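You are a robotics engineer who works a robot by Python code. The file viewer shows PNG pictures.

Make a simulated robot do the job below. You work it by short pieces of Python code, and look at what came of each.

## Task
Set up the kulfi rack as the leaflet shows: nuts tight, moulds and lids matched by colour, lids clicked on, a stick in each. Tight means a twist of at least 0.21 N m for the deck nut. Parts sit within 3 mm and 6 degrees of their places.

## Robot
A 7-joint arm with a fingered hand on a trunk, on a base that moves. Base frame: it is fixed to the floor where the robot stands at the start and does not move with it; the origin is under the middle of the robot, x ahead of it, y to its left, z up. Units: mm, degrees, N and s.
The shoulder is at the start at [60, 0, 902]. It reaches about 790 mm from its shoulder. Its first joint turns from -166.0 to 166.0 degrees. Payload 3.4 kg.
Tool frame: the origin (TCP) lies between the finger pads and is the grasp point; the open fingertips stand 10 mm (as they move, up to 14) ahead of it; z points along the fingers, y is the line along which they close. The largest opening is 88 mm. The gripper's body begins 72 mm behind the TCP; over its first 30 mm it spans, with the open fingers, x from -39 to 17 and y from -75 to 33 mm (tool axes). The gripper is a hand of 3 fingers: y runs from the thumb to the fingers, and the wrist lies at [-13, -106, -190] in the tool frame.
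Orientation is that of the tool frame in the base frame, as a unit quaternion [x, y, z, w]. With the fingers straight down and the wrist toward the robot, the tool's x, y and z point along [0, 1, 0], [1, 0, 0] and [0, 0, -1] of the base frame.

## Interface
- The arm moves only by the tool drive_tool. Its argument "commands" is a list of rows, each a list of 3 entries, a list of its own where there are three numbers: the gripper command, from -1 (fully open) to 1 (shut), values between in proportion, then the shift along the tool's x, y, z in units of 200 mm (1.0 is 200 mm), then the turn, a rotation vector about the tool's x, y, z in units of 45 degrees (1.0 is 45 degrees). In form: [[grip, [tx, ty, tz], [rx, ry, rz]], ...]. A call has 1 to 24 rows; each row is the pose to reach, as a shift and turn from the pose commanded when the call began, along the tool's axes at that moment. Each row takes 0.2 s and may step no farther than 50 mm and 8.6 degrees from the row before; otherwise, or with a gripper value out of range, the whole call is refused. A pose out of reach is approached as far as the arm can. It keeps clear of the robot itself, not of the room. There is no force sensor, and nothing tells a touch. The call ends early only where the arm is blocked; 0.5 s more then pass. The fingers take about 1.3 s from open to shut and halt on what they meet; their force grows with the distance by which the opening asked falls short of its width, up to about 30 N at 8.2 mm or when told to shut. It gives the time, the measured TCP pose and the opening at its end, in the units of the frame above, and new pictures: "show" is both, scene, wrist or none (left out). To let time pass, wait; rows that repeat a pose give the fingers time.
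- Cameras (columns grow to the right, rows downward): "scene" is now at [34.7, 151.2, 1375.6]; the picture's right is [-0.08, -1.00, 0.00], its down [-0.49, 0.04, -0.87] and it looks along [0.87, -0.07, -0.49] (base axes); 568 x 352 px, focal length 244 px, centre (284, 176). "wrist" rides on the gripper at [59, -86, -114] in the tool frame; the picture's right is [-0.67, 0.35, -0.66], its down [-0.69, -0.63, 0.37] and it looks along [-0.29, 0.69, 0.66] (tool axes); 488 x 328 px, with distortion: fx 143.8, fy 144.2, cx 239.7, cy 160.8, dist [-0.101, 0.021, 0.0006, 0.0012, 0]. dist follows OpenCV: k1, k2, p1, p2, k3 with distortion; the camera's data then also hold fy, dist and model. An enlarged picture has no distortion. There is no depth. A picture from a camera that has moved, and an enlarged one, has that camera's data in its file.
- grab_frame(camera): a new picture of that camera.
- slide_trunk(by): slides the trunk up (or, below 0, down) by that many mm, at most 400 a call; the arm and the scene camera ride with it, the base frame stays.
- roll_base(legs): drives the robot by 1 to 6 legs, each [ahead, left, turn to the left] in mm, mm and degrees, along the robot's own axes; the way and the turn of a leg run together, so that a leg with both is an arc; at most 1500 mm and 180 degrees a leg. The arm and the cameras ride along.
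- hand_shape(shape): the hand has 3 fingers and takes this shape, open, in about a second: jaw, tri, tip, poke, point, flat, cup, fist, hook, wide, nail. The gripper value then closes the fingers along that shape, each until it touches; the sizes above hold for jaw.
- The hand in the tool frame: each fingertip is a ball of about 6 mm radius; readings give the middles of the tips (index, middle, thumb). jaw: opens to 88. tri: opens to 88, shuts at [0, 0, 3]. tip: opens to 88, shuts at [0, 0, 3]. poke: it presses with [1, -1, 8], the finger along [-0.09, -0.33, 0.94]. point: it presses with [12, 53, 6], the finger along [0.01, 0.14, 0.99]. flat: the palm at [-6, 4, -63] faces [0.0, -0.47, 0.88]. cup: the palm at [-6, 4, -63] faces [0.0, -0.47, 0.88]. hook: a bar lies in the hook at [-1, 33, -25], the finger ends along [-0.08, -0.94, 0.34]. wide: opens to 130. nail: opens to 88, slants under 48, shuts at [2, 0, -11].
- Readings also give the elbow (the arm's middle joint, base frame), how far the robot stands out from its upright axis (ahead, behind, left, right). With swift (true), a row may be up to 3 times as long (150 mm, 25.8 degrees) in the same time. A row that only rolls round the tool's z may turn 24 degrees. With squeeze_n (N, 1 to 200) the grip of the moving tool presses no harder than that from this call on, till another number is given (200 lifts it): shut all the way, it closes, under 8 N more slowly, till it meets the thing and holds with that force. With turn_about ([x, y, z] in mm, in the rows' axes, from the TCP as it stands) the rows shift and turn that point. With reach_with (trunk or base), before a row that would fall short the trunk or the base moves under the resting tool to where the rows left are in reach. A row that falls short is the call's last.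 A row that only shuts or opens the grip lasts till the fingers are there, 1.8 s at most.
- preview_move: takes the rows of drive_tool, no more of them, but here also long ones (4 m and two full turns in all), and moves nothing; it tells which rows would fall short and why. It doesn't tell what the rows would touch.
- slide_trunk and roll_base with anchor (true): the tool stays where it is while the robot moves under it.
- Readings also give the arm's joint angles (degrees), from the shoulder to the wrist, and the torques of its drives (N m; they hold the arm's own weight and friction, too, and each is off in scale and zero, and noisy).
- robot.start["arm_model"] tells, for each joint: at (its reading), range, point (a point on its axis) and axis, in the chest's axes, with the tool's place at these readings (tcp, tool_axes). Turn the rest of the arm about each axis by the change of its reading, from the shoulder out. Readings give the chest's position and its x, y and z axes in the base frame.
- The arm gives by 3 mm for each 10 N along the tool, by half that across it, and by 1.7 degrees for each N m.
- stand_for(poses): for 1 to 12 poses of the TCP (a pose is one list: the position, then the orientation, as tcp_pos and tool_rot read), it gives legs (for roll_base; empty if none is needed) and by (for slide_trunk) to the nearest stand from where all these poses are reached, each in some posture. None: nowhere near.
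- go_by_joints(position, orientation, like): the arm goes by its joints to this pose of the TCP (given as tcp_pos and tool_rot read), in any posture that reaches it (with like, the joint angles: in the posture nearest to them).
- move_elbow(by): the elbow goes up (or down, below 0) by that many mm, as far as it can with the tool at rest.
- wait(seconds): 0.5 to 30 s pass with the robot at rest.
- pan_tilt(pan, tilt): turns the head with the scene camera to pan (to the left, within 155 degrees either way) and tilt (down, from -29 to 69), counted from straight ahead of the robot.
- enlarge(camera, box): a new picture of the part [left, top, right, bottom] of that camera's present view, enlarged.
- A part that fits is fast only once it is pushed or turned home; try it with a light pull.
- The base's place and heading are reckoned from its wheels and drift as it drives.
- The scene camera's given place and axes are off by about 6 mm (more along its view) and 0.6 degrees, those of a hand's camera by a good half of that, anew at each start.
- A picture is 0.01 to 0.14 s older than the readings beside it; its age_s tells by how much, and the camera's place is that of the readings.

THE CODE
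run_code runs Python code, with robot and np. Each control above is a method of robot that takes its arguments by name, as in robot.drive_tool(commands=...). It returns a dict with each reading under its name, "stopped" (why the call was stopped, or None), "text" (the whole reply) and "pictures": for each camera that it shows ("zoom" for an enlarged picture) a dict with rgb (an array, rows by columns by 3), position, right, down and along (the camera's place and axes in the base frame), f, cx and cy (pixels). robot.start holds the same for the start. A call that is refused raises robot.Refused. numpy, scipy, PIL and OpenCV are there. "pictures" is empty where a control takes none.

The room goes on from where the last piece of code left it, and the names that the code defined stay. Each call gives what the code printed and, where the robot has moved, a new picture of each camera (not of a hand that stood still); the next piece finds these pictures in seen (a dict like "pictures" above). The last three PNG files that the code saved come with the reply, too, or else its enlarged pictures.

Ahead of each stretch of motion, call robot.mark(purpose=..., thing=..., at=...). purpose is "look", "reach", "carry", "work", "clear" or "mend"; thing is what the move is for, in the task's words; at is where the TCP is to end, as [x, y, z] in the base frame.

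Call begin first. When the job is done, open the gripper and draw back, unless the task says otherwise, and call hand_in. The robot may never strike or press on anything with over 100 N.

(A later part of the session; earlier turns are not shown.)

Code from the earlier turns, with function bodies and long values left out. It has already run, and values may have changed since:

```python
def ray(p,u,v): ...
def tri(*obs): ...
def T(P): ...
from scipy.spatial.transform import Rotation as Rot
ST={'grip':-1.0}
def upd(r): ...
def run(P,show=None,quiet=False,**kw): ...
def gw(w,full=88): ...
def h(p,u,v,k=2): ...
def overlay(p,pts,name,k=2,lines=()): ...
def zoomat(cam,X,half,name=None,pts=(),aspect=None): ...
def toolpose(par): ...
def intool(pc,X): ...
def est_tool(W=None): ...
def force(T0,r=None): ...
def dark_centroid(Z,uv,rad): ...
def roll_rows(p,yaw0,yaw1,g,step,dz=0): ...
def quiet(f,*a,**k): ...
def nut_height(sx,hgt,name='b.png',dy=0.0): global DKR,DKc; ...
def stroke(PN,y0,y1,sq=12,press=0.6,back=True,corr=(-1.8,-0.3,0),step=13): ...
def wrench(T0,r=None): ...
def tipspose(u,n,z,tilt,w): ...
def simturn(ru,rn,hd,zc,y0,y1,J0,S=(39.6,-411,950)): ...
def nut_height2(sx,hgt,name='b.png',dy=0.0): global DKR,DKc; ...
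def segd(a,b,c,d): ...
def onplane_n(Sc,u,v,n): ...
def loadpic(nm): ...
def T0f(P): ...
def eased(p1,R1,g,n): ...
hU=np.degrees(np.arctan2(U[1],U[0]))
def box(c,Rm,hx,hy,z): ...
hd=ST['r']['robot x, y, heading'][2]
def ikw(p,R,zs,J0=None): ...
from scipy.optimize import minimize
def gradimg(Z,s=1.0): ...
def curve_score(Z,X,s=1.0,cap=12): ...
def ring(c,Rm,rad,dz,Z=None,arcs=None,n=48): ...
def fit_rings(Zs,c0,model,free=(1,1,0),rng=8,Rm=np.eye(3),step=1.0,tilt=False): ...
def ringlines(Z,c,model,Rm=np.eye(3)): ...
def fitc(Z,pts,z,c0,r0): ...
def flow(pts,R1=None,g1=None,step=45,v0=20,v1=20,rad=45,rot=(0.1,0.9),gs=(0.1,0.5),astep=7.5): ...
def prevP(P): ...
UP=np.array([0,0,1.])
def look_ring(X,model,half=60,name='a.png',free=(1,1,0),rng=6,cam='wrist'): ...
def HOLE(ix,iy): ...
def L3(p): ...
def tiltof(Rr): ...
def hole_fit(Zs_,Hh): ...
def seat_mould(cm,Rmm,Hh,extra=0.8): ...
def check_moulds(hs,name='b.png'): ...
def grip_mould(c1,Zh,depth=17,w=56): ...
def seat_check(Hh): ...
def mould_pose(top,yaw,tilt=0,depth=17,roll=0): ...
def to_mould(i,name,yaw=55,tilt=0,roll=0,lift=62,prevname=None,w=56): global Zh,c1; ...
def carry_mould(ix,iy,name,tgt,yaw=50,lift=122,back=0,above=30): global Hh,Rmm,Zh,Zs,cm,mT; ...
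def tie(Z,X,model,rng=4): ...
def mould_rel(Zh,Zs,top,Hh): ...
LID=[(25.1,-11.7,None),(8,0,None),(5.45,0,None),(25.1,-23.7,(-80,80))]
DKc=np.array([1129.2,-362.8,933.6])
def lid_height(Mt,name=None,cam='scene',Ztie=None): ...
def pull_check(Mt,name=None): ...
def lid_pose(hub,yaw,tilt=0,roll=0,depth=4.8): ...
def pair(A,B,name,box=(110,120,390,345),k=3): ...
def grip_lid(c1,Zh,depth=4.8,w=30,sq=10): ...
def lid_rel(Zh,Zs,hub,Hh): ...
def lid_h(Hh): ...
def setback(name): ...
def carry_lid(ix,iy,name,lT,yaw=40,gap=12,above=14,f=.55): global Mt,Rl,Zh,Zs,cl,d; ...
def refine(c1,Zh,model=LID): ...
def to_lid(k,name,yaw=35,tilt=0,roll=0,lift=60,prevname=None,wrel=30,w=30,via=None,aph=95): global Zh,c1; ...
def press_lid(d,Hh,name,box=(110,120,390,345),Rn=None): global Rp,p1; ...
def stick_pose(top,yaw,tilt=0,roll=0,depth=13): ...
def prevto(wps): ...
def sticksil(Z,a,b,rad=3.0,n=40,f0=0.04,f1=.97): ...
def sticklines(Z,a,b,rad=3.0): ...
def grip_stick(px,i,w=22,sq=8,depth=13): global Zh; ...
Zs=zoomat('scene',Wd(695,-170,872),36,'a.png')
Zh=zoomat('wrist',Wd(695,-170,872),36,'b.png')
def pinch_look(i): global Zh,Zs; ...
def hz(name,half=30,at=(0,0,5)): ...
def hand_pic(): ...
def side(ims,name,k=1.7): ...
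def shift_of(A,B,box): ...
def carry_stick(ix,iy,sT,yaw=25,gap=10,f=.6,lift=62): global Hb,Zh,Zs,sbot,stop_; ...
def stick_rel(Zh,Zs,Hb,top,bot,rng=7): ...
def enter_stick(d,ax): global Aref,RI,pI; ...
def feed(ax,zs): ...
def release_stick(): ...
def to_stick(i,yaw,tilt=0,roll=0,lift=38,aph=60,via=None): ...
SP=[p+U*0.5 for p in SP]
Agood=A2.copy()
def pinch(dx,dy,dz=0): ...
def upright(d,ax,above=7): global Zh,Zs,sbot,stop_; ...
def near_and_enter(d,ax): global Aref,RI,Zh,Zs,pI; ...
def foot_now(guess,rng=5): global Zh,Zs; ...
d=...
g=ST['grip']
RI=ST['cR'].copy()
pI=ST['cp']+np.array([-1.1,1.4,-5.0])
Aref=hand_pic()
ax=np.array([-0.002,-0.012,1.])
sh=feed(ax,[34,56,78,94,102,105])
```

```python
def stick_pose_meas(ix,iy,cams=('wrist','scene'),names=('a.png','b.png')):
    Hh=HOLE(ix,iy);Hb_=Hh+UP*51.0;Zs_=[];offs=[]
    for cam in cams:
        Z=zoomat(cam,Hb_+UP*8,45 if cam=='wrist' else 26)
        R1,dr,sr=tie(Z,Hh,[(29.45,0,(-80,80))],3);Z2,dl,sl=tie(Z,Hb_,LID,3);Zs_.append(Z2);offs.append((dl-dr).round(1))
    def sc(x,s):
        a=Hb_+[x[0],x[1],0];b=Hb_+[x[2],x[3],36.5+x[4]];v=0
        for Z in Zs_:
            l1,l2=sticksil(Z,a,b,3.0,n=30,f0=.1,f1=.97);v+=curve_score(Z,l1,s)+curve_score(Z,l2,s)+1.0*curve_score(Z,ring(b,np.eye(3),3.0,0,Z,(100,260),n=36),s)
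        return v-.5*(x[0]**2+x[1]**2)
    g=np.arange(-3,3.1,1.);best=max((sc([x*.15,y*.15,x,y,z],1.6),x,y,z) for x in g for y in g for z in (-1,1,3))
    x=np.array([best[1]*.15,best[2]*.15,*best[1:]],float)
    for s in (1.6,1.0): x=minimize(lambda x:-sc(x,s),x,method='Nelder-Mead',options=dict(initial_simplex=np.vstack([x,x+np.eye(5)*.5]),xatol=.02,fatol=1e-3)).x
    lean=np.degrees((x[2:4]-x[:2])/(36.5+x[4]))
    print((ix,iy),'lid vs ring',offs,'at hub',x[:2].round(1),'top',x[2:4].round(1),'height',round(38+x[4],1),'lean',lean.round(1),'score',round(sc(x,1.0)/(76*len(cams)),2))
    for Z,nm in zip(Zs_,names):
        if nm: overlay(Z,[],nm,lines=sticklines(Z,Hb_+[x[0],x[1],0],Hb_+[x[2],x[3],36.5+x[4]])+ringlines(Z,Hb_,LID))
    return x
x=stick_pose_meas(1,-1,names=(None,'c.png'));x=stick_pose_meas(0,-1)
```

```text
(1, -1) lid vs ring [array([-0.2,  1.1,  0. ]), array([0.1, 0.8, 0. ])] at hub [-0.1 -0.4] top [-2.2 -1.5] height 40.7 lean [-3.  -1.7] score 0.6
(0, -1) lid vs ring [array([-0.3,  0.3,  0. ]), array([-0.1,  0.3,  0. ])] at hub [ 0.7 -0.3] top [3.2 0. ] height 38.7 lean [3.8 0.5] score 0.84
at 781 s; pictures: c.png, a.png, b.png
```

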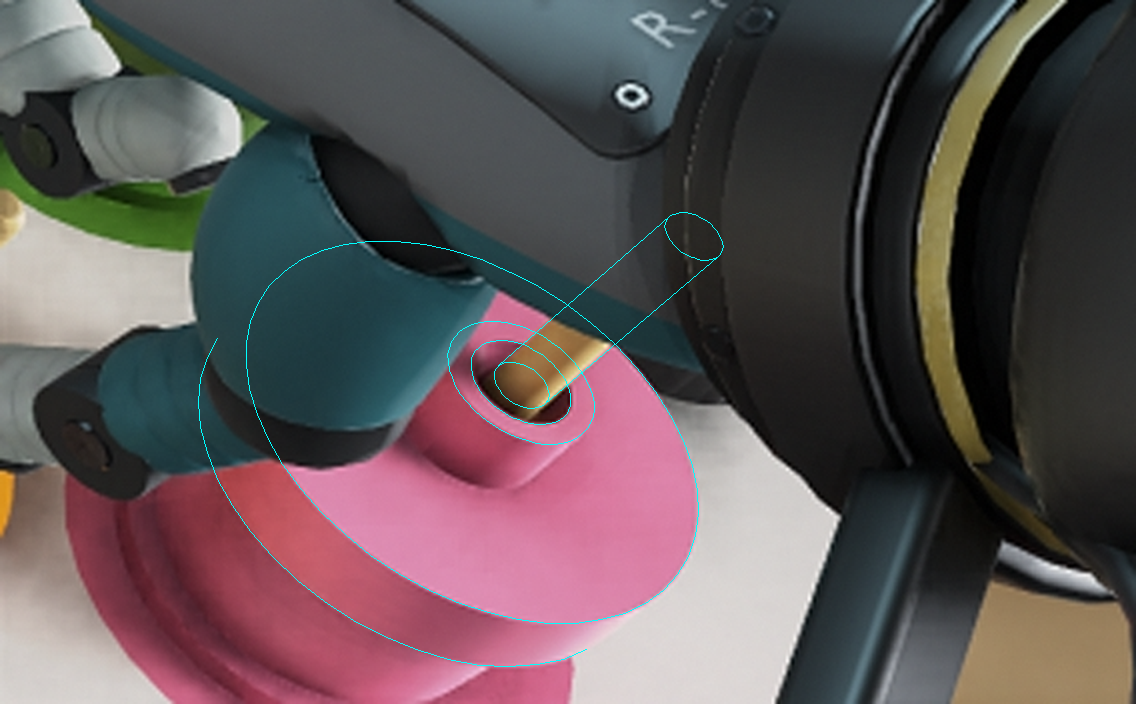

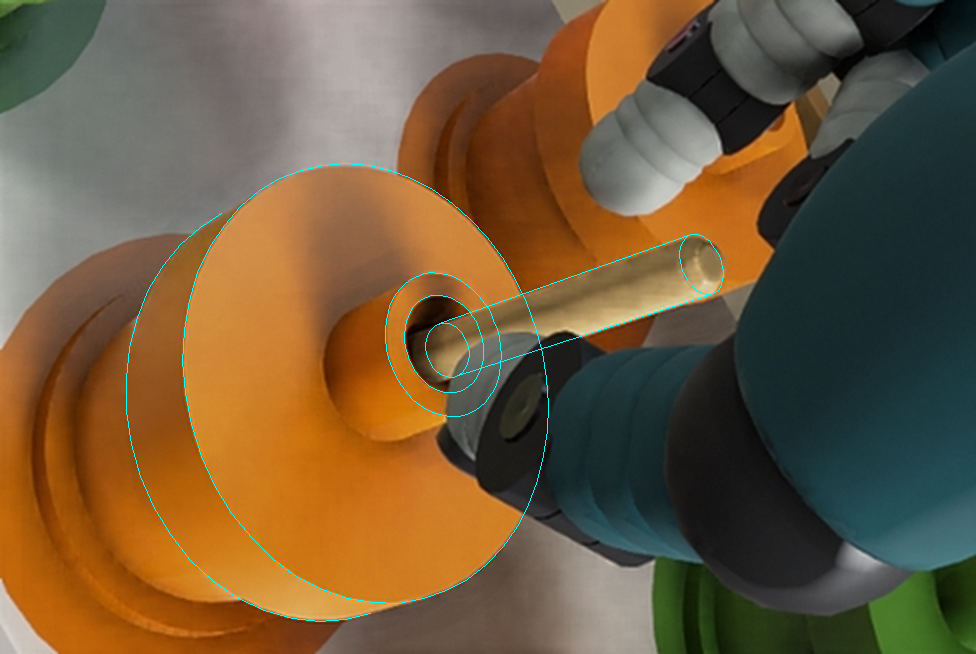

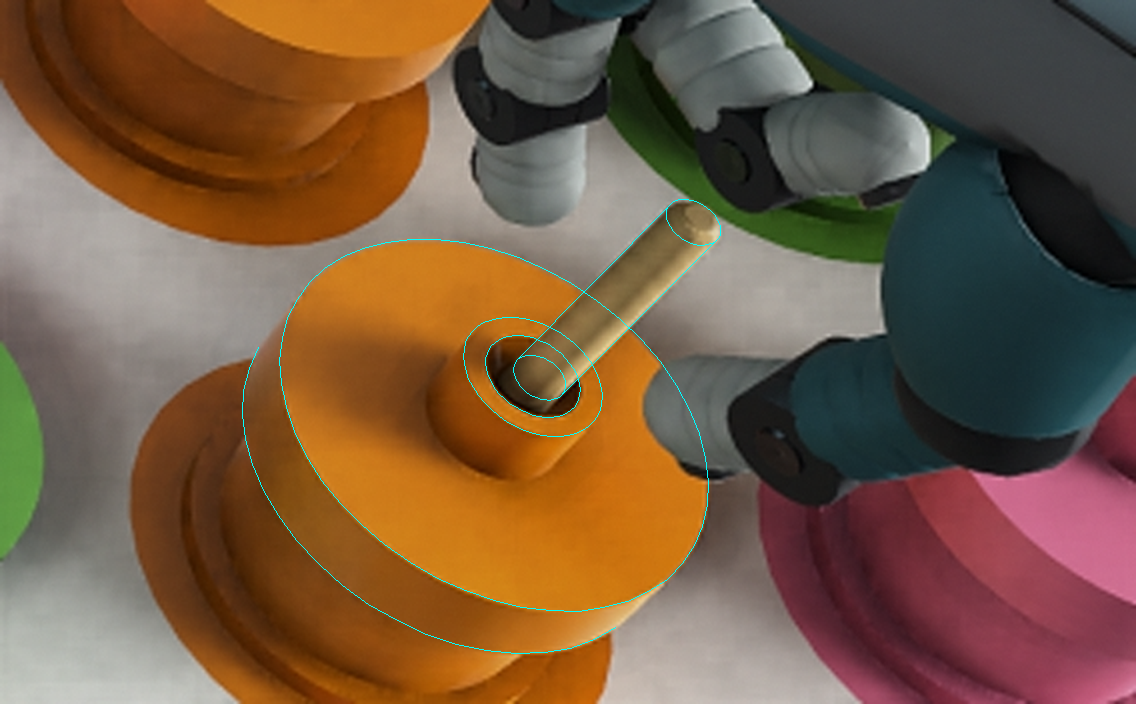

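```python
def straighten(ix,iy,x,depth=13):
    global Hb
    Hb=HOLE(ix,iy)+UP*51.0
    Z=zoomat('wrist',Hb+UP*8,45);_,dl,_=tie(Z,Hb,LID,3);pe,Re=toolpose(Z['raw'][2])
    a=Hb+[x[0],x[1],0];b=Hb+[x[2],x[3],36.5+x[4]];ax=(b-a)/np.linalg.norm(b-a);G=b+ax*(1.5-depth)
    nt=Re.T@(G+dl-pe);print('grip point in tool',nt)
    p1=ST['cp']+ST['cR']@(nt-np.array([0.4,-0.3,3.]));R0=ST['cR'].copy()
    robot.mark(purpose='mend',thing='stick',at=L3(p1))
    run([(p1,R0,gw(12)),(p1,R0,gw(2.5))],squeeze_n=4,quiet=True);g=ST['grip'];print(ST['r']['fingertips'],shift_of(Agood,hand_pic(),(322,100,362,136)))
    w=np.cross(ax,UP);Rc_=Rot.from_rotvec(w).as_matrix();tcp=G-R0@np.array([0.4,-0.3,3.])
    dd=(Hb+Rc_@(tcp-a))-tcp;dd[2]=0;p2=p1+dd;R1=Rc_@R0
    run([(p1+UP*5,R0,g),(p2+UP*5,R1,g),(p2+UP*3,R1,g)],quiet=True);return p2,R1
p2,R1=straighten(0,-1,x)
x2=stick_pose_meas(0,-1)
```

```text
grip point in tool [-3.88  0.12  0.82]
[[1.0, 6.8, 2.4], [-6.9, -3.3, -42.6], [-0.2, -7.2, 1.6]] (np.int64(-2), np.int64(4), 0.39)
(0, -1) lid vs ring [array([-0.2, -0. ,  0. ]), array([0.1, 0. , 0. ])] at hub [-0.7  0.1] top [-1.5 -0.2] height 42.2 lean [-1.1 -0.5] score 0.75
at 784 s; pictures: scene, wrist, a.png, b.png
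```

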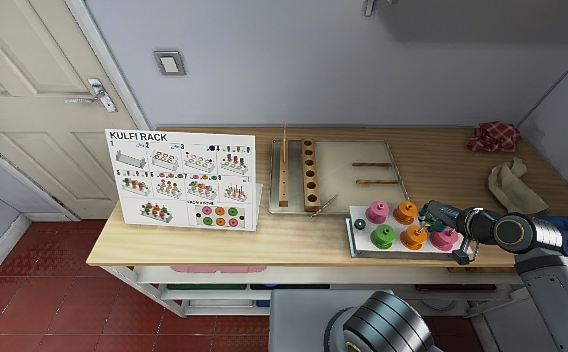

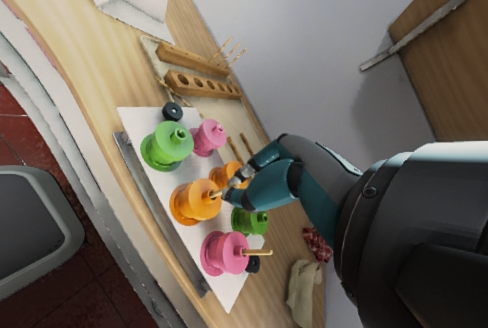

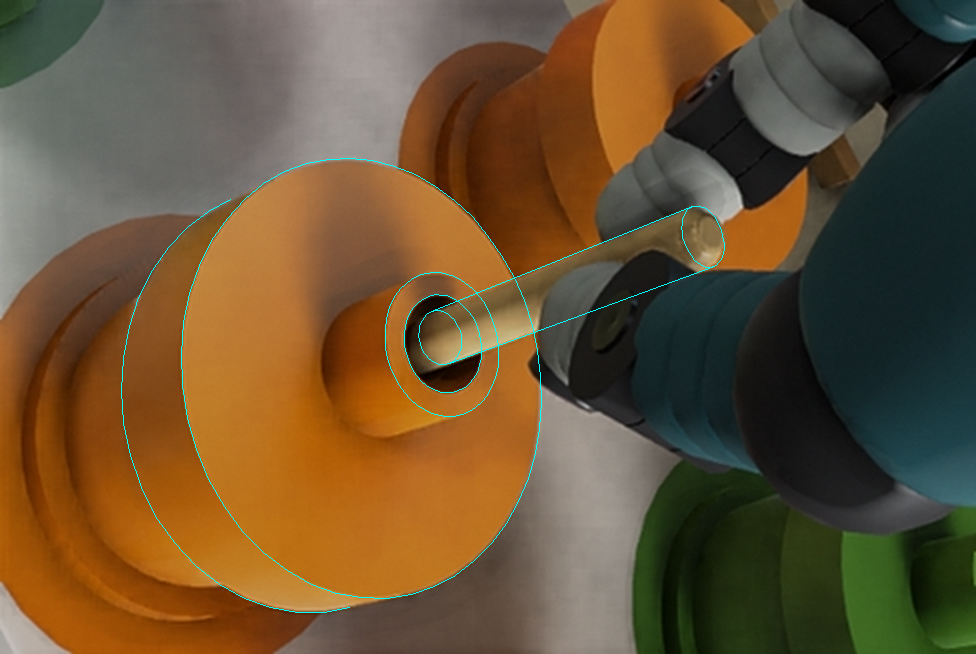

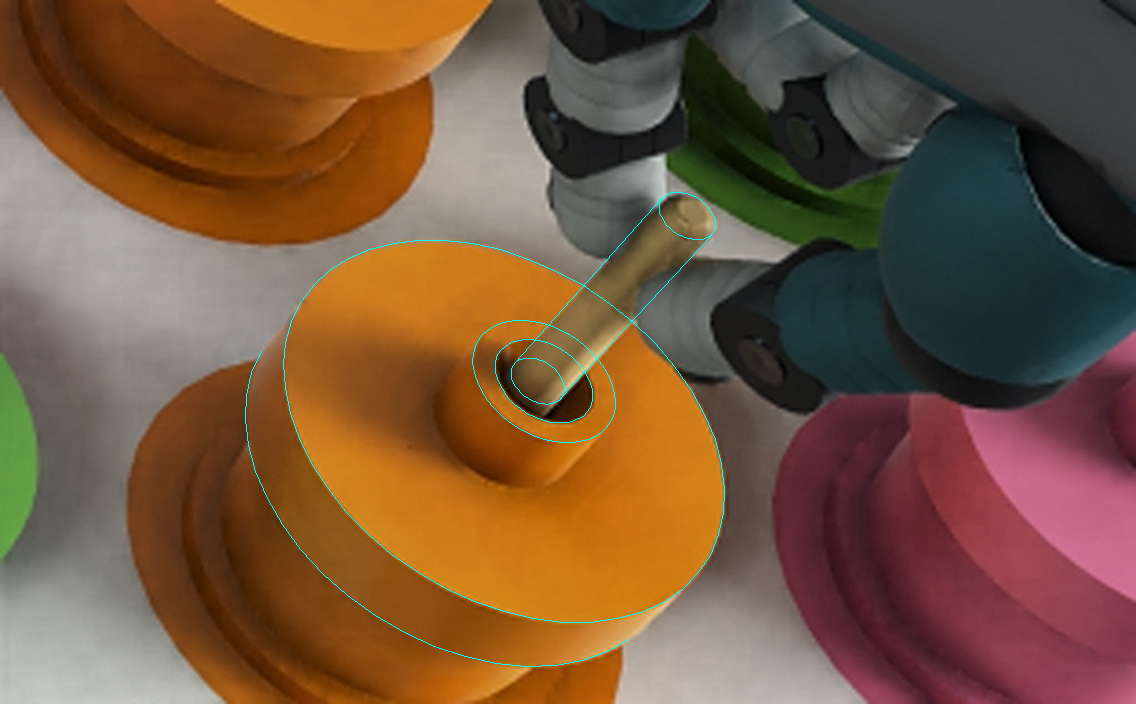

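```python
run([(p2-UP*1.2+[0.3,0,0],R1,ST['grip'])],quiet=True)
release_stick()
x=stick_pose_meas(0,-1)
```

```text
(0, -1) lid vs ring [array([-0. , -0.1,  0. ]), array([0.1, 0. , 0. ])] at hub [-0.3 -0.4] top [-1.4 -1.9] height 39.0 lean [-1.8 -2.3] score 0.9
at 786 s; pictures: scene, wrist, c.png, a.png, b.png
```

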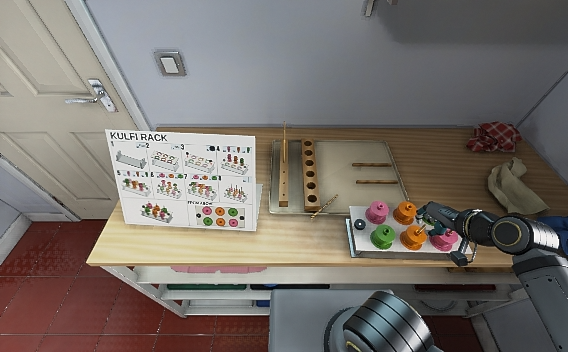

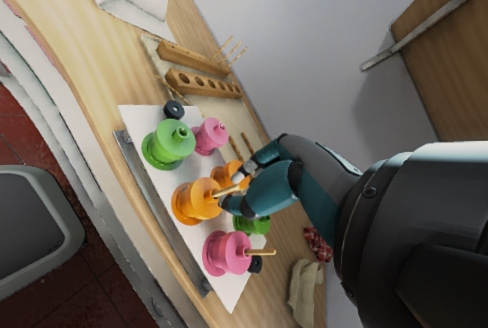

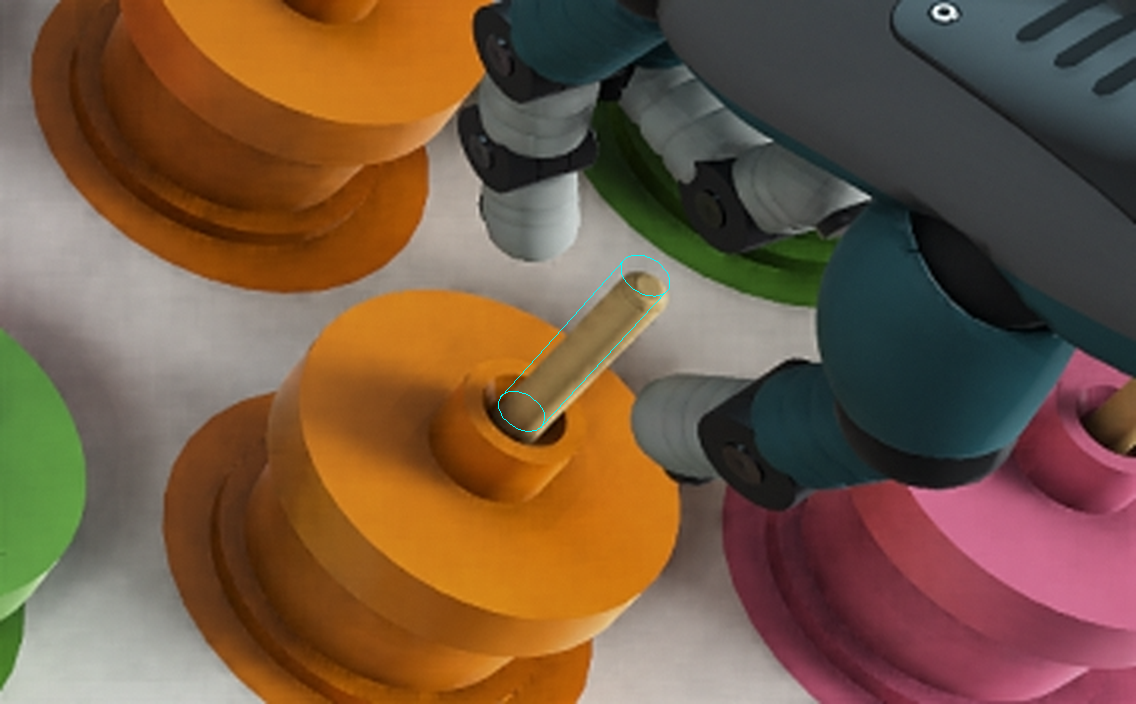

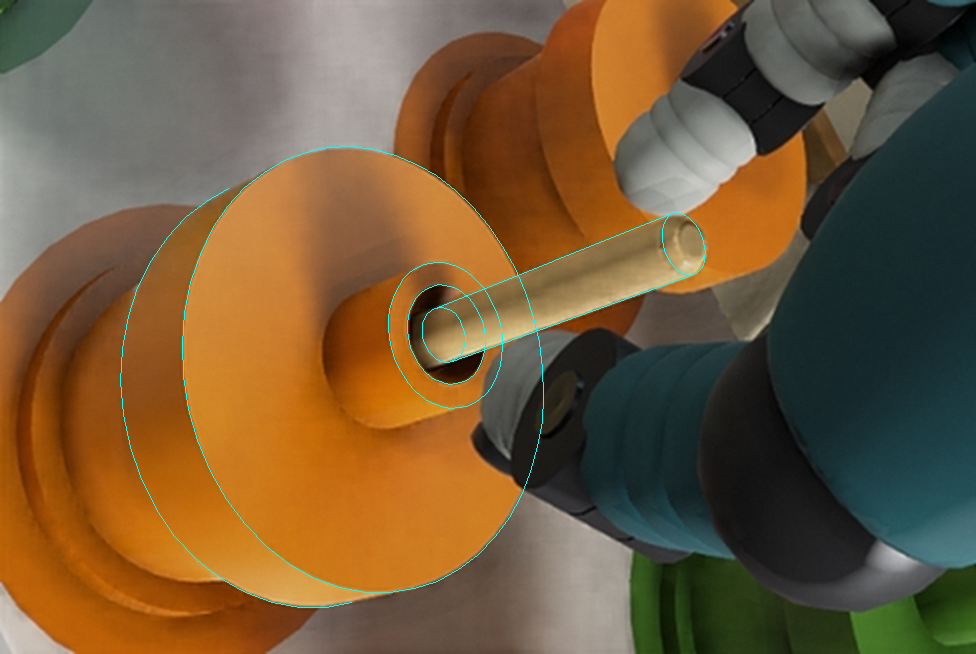

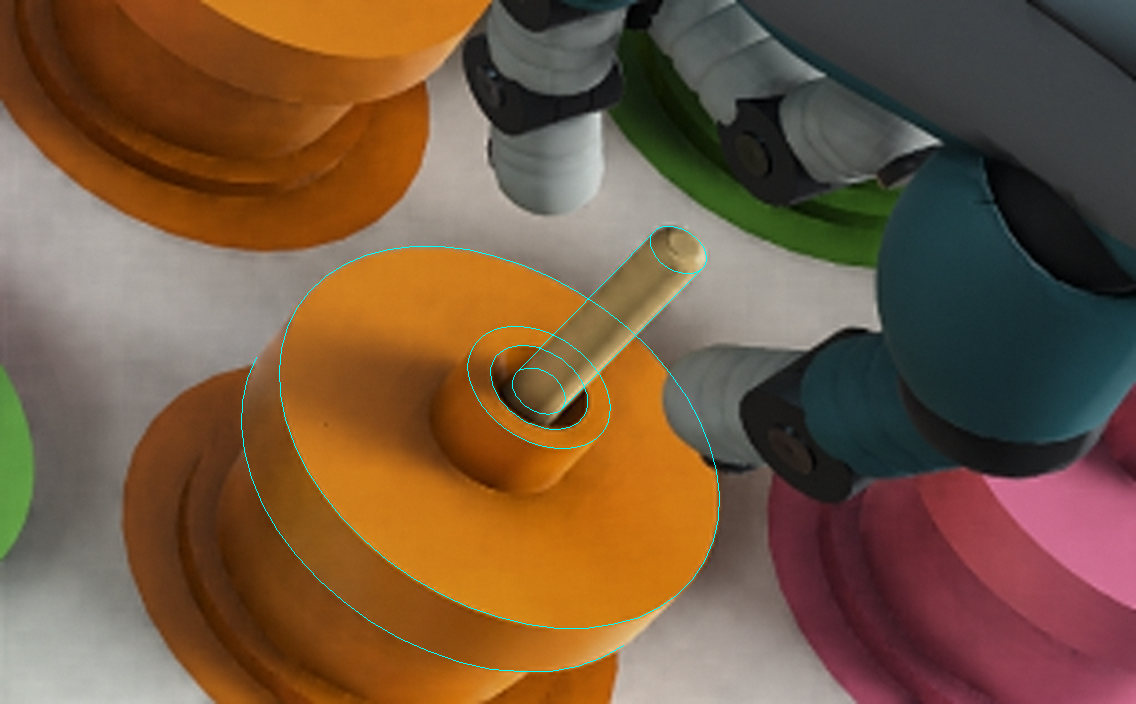

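```python
def foot_of(x): return x[:2]-(x[2:4]-x[:2])*104/(36.5+x[4])
def nudge(ix,iy,x,hp=33,goal=np.zeros(2),which=None,tol=1.3):
    Hb_=HOLE(ix,iy)+UP*51.0
    Z=zoomat('wrist',Hb_+UP*8,45);_,dl,_=tie(Z,Hb_,LID,3);pe,Re=toolpose(Z['raw'][2])
    f=foot_of(x)-goal;w=np.r_[f/np.linalg.norm(f),0];wt=Re.T@w
    at=lambda x:Hb_+np.r_[x[:2]+(x[2:4]-x[:2])*hp/(36.5+x[4]),hp]
    tgt=Hb_+np.r_[w[:2]*0.65+(w[:2]*0.65-goal)*(hp+2)/102,hp]
    k=(2 if wt[1]>0 else 0) if which is None else which;tp=np.array(ST['r']['fingertips'][k]);tp[0]=(tp[0]+(0.5 if k==0 else 0))/2
    tipw=pe+Re@tp-dl;S=at(x);print('foot',foot_of(x).round(1),'push',w.round(2),'in tool',wt.round(2),'by',round((tgt-S)@w,2),'finger',k)
    p0=ST['cp'].copy();R0=ST['cR'];g=ST['grip'];pa=p0+(S-w*12-tipw);need=(tgt-S)@w
    robot.mark(purpose='work',thing='stick',at=L3(pa+w*(3+need)))
    pb=pa+w*(3+max(need-1.3,0.3))
    run([(pa,R0,g),((pa+pb)/2,R0,g),(pb,R0,g)],quiet=True)
    for it in range(4):
        x=stick_pose_meas(ix,iy);rem=(tgt-at(x))@w;f=foot_of(x)-goal;print('   foot',foot_of(x).round(1),'left',round(rem,2))
        if f@w[:2]<tol*.7 or rem<.25: break
        pb=pb+w*rem*.85;run([(pb,R0,g)],quiet=True)
    robot.mark(purpose='clear',thing='stick',at=L3(pb-w*4+UP*20))
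    run([(pb-w*4,R0,g)],quiet=True);x=stick_pose_meas(ix,iy);print('   end foot',foot_of(x).round(1));return x
x=nudge(0,-1,x)
```

```text
foot [3.  3.7] push [0.63 0.78 0.  ] in tool [-0.74  0.67  0.12] by 3.05 finger 2
(0, -1) lid vs ring [array([-0.3,  0. ,  0. ]), array([ 0. , -0.2,  0. ])] at hub [0.1 0.4] top [-3.  -1.5] height 37.2 lean [-5.1 -3. ] score 0.58
   foot [9.4 5.7] left 3.68
(0, -1) lid vs ring [array([-0.2, -0.2,  0. ]), array([ 0.2, -0. ,  0. ])] at hub [0.3 0.6] top [-1.4  1.1] height 36.8 lean [-2.8  0.9] score 0.59
   foot [ 5.5 -1. ] left 0.84
(0, -1) lid vs ring [array([-0.1,  0.1,  0. ]), array([ 0. , -0.1,  0. ])] at hub [-0.   0.2] top [0.7 1.9] height 39.1 lean [1.1 2.6] score 0.6
   foot [-2.  -4.5] left -0.84
(0, -1) lid vs ring [array([-0.2,  0.1,  0. ]), array([0.1, 0. , 0. ])] at hub [-0.3  0.4] top [0.7 2.3] height 38.6 lean [1.5 3. ] score 0.59
   end foot [-3.1 -5.1]
at 790 s; pictures: scene, wrist, a.png, b.png
```

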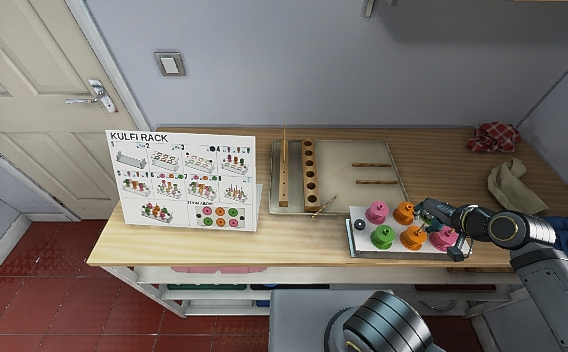

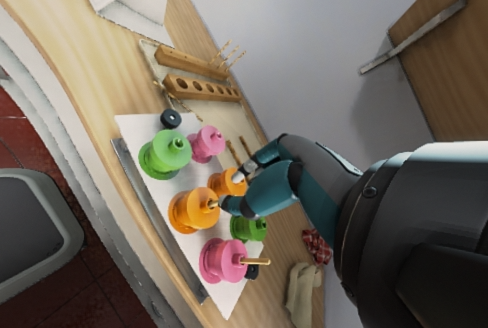

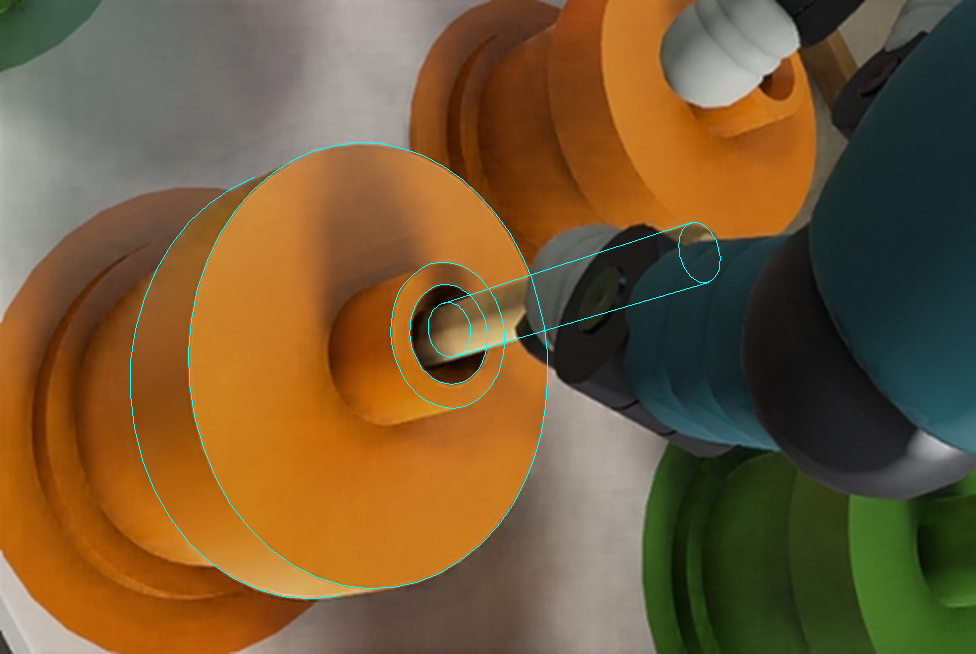

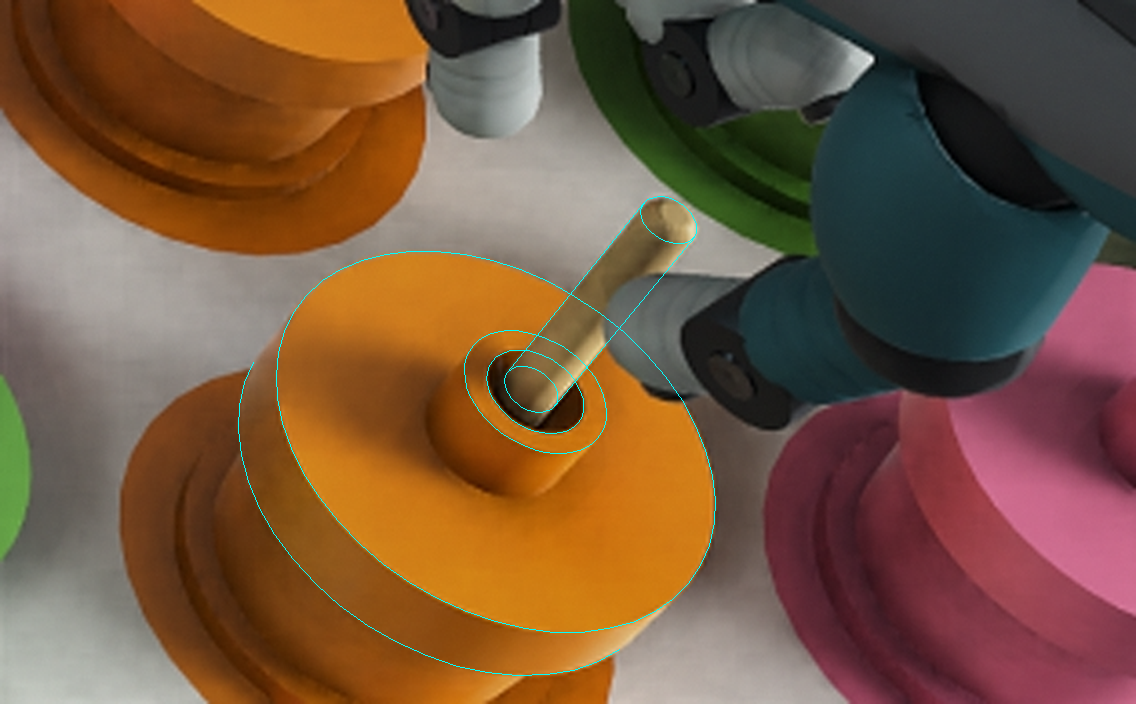

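```python
import inspect
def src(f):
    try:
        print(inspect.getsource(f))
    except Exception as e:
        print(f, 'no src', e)
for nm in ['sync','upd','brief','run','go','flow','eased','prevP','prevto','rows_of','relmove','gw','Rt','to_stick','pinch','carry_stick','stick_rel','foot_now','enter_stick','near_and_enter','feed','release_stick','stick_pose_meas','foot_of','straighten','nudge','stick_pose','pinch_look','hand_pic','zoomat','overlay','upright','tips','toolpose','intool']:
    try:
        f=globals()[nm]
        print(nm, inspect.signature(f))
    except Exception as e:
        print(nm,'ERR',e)
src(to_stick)
print({k:(v if not isinstance(v,np.ndarray) else v.round(2)) for k,v in ST.items()} if isinstance(ST,dict) else ST)
```

```text
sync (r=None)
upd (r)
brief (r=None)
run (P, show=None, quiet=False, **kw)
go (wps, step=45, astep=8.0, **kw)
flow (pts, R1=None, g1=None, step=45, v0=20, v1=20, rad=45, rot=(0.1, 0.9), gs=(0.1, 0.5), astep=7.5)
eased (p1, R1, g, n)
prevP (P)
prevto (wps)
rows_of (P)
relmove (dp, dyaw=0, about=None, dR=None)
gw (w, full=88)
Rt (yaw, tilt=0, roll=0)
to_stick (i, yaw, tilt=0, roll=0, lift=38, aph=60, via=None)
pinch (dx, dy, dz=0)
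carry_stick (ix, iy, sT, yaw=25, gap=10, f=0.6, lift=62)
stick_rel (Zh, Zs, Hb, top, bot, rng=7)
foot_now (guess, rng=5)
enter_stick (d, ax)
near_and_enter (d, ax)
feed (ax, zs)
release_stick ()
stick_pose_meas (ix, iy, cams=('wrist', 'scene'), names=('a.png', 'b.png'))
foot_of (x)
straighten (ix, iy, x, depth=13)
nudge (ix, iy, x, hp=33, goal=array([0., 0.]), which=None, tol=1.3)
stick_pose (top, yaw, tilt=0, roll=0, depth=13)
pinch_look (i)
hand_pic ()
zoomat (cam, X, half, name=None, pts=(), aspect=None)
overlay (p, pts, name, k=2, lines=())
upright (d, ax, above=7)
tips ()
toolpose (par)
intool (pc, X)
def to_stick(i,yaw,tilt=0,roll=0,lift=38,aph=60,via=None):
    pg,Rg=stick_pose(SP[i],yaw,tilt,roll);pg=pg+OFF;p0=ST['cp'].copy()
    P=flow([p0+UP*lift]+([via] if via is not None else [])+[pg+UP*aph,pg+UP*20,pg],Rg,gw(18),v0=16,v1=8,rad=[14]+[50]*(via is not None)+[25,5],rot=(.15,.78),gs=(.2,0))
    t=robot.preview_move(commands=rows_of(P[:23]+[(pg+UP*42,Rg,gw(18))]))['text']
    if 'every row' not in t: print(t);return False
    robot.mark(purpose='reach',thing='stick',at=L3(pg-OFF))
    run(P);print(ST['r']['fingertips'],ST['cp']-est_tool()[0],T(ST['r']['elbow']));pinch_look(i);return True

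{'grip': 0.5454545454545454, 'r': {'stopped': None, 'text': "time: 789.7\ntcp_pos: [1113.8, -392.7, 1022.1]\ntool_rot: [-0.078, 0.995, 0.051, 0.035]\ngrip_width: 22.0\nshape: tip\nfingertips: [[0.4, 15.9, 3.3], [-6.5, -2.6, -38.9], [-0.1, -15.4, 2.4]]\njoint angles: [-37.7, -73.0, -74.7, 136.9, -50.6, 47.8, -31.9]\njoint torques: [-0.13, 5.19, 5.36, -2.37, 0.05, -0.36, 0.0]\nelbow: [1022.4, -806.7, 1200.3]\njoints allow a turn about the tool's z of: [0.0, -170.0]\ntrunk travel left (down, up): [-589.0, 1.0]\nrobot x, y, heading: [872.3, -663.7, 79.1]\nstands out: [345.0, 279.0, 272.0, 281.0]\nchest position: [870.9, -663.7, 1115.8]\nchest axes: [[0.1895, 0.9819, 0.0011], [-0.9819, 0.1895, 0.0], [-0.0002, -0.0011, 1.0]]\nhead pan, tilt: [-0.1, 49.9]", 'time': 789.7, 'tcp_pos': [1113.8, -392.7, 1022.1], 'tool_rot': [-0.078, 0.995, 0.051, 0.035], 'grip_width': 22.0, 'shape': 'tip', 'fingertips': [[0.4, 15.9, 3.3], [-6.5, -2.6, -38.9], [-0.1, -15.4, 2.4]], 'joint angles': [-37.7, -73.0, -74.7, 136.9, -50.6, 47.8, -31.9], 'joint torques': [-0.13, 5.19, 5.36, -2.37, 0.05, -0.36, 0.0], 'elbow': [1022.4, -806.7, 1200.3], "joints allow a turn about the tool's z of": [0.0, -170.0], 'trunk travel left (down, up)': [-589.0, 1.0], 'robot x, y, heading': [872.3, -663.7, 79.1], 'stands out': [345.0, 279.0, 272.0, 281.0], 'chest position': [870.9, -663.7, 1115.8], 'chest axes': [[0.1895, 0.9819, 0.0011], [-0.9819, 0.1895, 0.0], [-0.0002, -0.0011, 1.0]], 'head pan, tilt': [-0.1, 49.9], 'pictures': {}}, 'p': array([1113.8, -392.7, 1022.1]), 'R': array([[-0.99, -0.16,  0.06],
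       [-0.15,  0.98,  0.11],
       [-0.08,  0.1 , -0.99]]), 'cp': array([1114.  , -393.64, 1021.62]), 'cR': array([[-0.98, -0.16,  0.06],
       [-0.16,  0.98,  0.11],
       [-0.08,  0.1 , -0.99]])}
at 790 s; pictures: none, as the robot has not moved
```

```python
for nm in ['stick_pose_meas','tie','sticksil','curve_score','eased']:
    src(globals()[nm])
S=robot.grab_frame(camera='scene')['pictures']['scene'];Wp=robot.grab_frame(camera='wrist')['pictures']['wrist']
overlay(S,[],'a.png');overlay(Wp,[],'b.png')
Z=zoomat('scene',DKc+UP*30,90,'c.png')
print([T(s).round(1) for s in SP],hd,hU)
```

```text
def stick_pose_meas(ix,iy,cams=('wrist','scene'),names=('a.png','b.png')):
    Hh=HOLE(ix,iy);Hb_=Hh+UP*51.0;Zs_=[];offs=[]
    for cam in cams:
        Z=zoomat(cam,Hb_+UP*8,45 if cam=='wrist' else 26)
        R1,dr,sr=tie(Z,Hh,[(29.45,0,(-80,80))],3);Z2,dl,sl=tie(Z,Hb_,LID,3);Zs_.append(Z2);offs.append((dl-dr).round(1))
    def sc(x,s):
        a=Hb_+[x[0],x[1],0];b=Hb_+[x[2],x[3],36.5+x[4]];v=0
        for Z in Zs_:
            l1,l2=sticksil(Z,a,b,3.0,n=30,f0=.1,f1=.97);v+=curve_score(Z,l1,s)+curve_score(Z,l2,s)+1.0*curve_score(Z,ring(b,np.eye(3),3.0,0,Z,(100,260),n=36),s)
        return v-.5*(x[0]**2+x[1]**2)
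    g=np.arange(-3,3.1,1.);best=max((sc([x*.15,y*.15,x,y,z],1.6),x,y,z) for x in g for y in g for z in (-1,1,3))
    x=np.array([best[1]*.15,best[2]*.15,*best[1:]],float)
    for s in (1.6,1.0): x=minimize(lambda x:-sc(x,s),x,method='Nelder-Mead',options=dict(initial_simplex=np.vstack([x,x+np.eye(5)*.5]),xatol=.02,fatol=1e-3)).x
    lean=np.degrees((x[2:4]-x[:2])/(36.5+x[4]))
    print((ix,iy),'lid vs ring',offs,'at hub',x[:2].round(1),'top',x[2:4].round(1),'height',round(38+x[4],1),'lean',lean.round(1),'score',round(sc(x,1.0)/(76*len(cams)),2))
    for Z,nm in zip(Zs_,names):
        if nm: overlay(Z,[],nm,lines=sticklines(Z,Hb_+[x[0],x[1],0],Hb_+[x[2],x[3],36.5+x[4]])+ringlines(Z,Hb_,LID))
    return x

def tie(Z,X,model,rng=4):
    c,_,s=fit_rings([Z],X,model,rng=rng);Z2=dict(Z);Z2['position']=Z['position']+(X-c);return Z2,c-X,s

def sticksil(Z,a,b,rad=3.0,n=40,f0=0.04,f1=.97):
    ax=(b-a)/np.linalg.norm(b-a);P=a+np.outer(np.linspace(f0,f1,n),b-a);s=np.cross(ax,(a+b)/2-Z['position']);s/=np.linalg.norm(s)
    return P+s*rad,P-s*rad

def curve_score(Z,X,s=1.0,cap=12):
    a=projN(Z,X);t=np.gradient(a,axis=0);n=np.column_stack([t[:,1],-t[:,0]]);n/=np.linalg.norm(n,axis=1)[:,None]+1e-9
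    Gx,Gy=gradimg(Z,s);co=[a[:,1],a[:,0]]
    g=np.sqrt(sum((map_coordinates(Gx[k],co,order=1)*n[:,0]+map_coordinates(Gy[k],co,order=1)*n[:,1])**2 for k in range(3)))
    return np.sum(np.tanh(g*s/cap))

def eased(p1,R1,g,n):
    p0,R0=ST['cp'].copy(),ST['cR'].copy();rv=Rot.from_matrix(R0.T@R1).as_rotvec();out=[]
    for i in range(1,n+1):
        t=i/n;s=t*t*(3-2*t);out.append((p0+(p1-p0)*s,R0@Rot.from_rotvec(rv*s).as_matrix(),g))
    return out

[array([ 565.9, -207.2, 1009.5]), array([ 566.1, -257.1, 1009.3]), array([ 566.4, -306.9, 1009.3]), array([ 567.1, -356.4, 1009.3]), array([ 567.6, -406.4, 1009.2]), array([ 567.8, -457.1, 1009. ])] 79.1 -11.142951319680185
at 790 s; pictures: a.png, b.png, c.png
```

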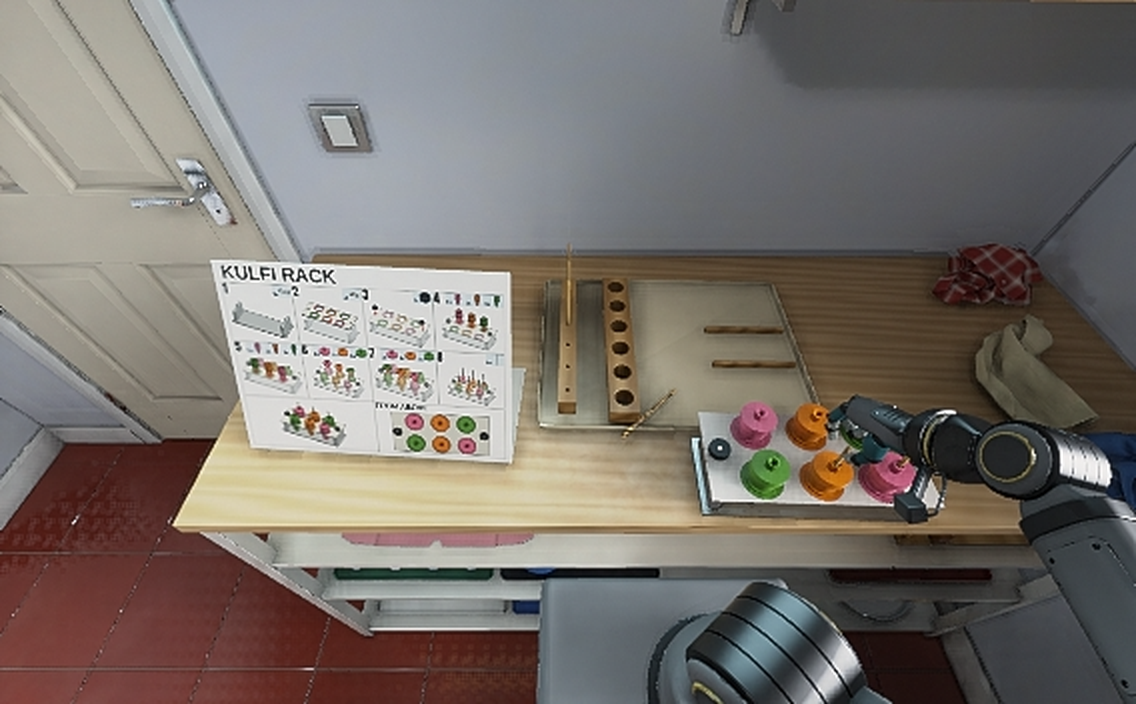

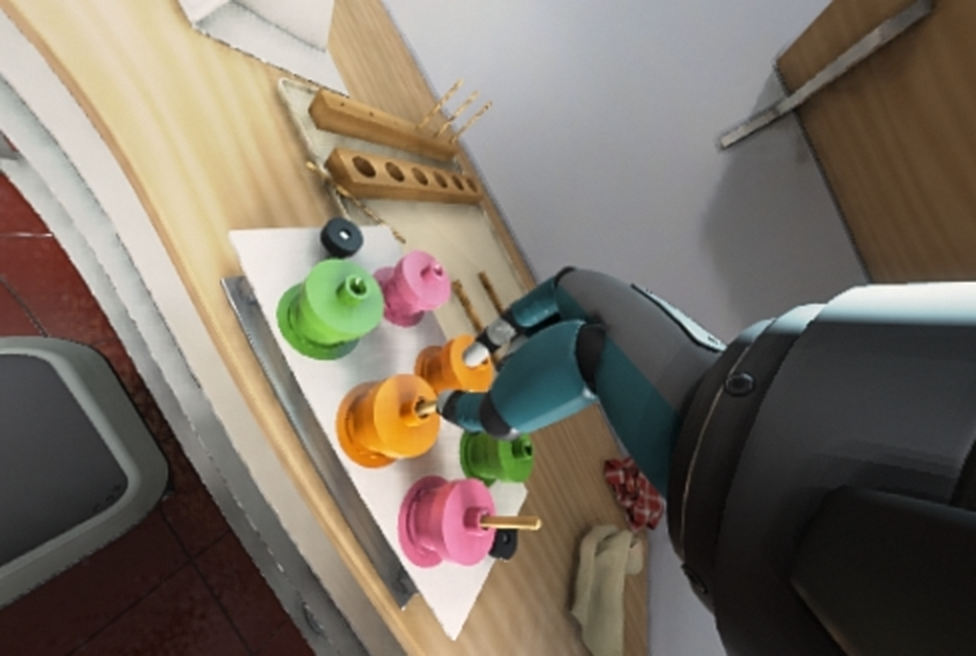

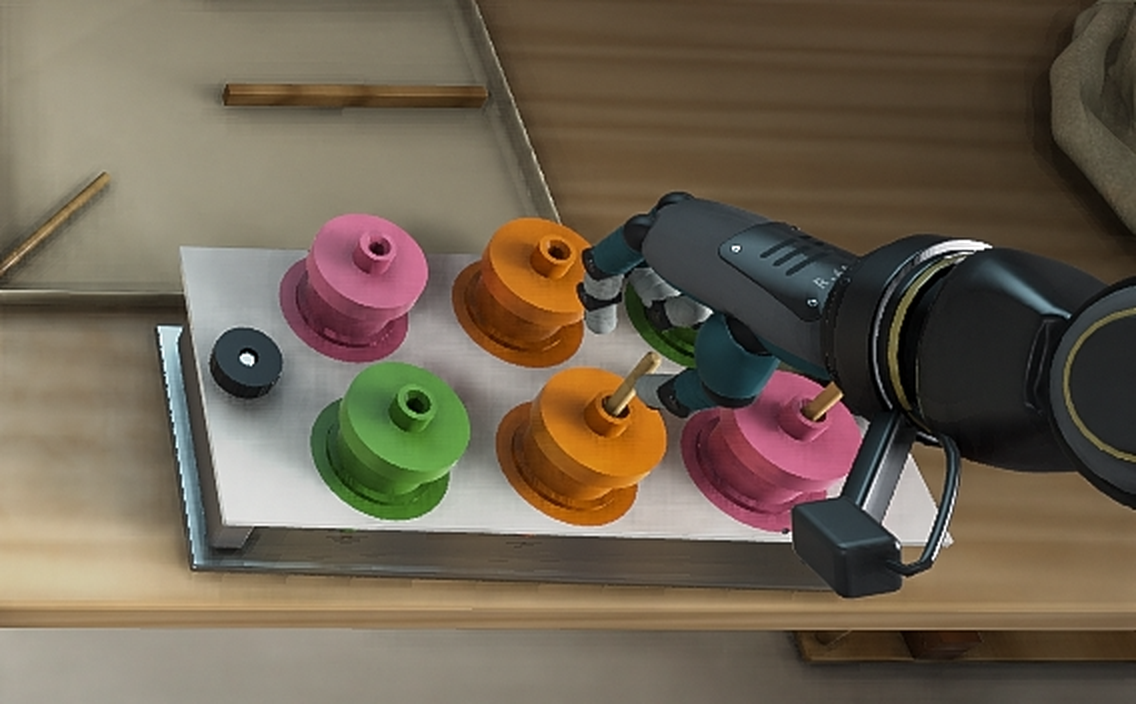

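```python
ok=to_stick(3,22);print(ok)
```

```text
t 793.7 tcp [841.2, -13.4, 999.2] tab [ 567.19 -358.51  999.2 ] w 20.1 stop None J [-155.9, -56.6, -118.5, 76.1, -64.5, 40.4, 24.4]
["joints allow a turn about the tool's z of: [40.0, -50.0]"]
[[-0.1, 14.8, 2.7], [-7.9, -2.9, -40.7], [-0.1, -15.4, 2.4]] [-0.37  0.08  0.49] [ 786.46   -5.94 1245.9 ]
[ 0.29 -1.71  2.67]
True
at 794 s; pictures: scene, wrist, a.png, b.png
```

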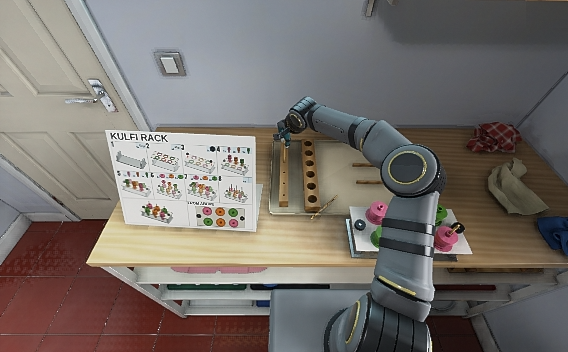

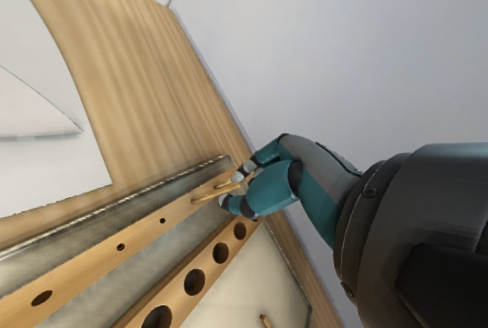

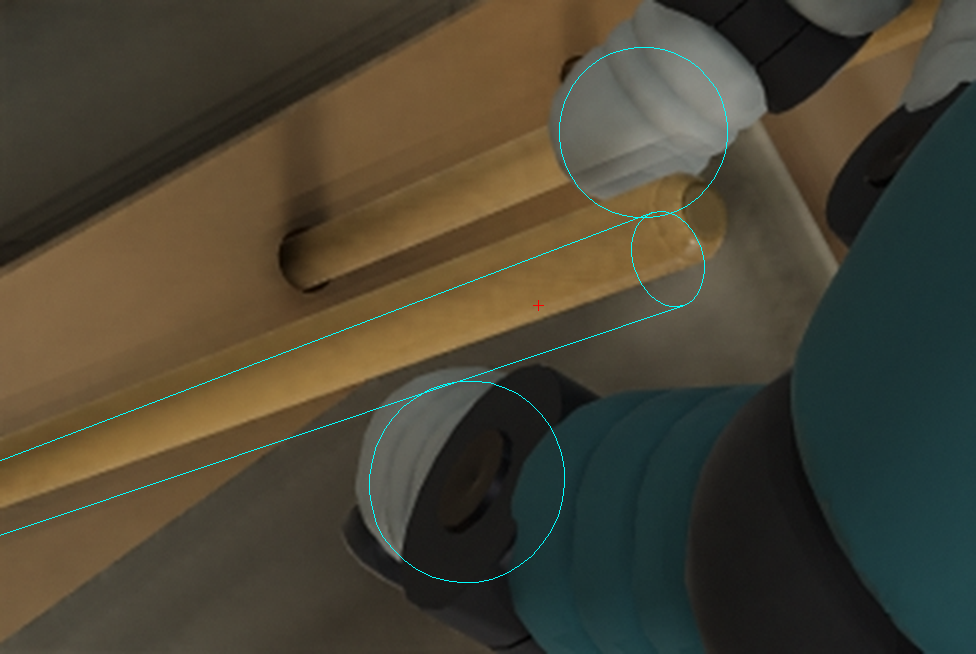

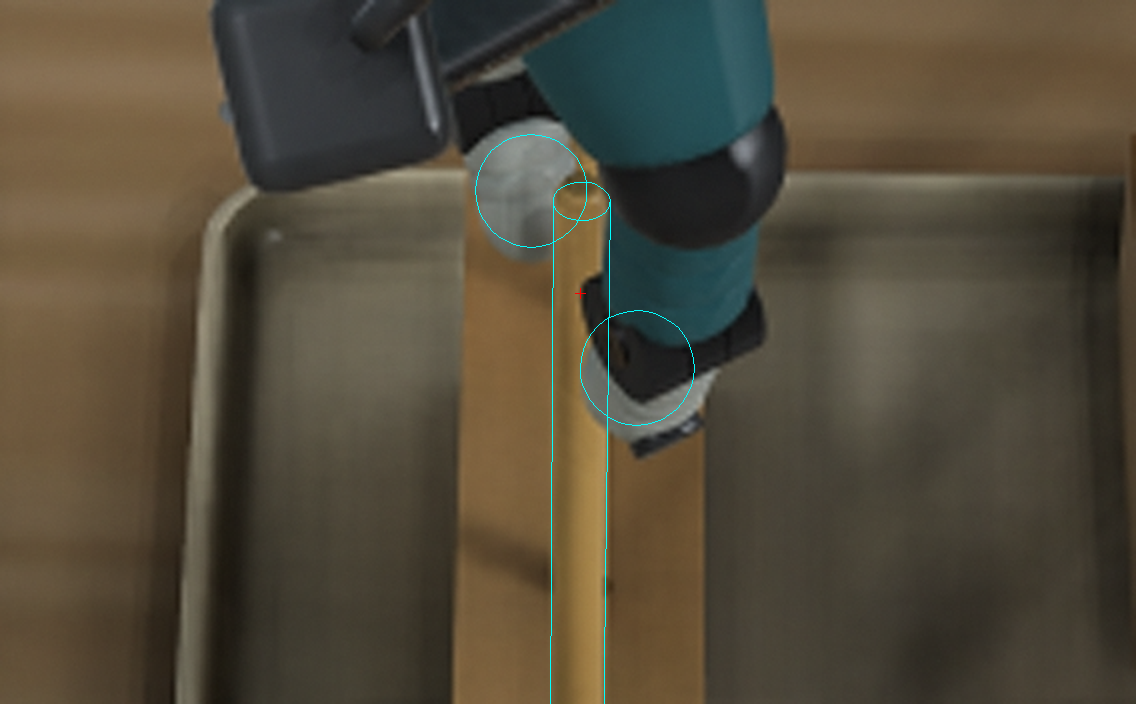

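```python
def onz(Z,u,v,z):
    o,d=ray(*h(Z,u,v));return o+d*(z-o[2])/d[2]
for z in (1008.3,1009.3,1010.3):
    X=onz(Zh,697,213,z);print(z,intool(Zh,X-UP*13).round(2),T(X).round(1))
X,e=tri(h(Zh,697,213),h(Zs,583,195));print(T(X),e,intool(Zh,X-UP*13))
overlay(Zs,[],'b.png');overlay(Zh,[],'a.png')
side([Agood],'c.png',2)
```

```text
1008.3 [-0.7   3.36  3.65] [ 566.1 -361.5 1008.3]
1009.3 [-0.14  2.53  2.64] [ 565.9 -360.5 1009.3]
1010.3 [0.43 1.69 1.64] [ 565.7 -359.5 1010.3]
[ 567.61 -368.83 1000.07] [0.6, 0.6] [-4.77  9.64 11.91]
at 794 s; pictures: b.png, a.png, c.png
```

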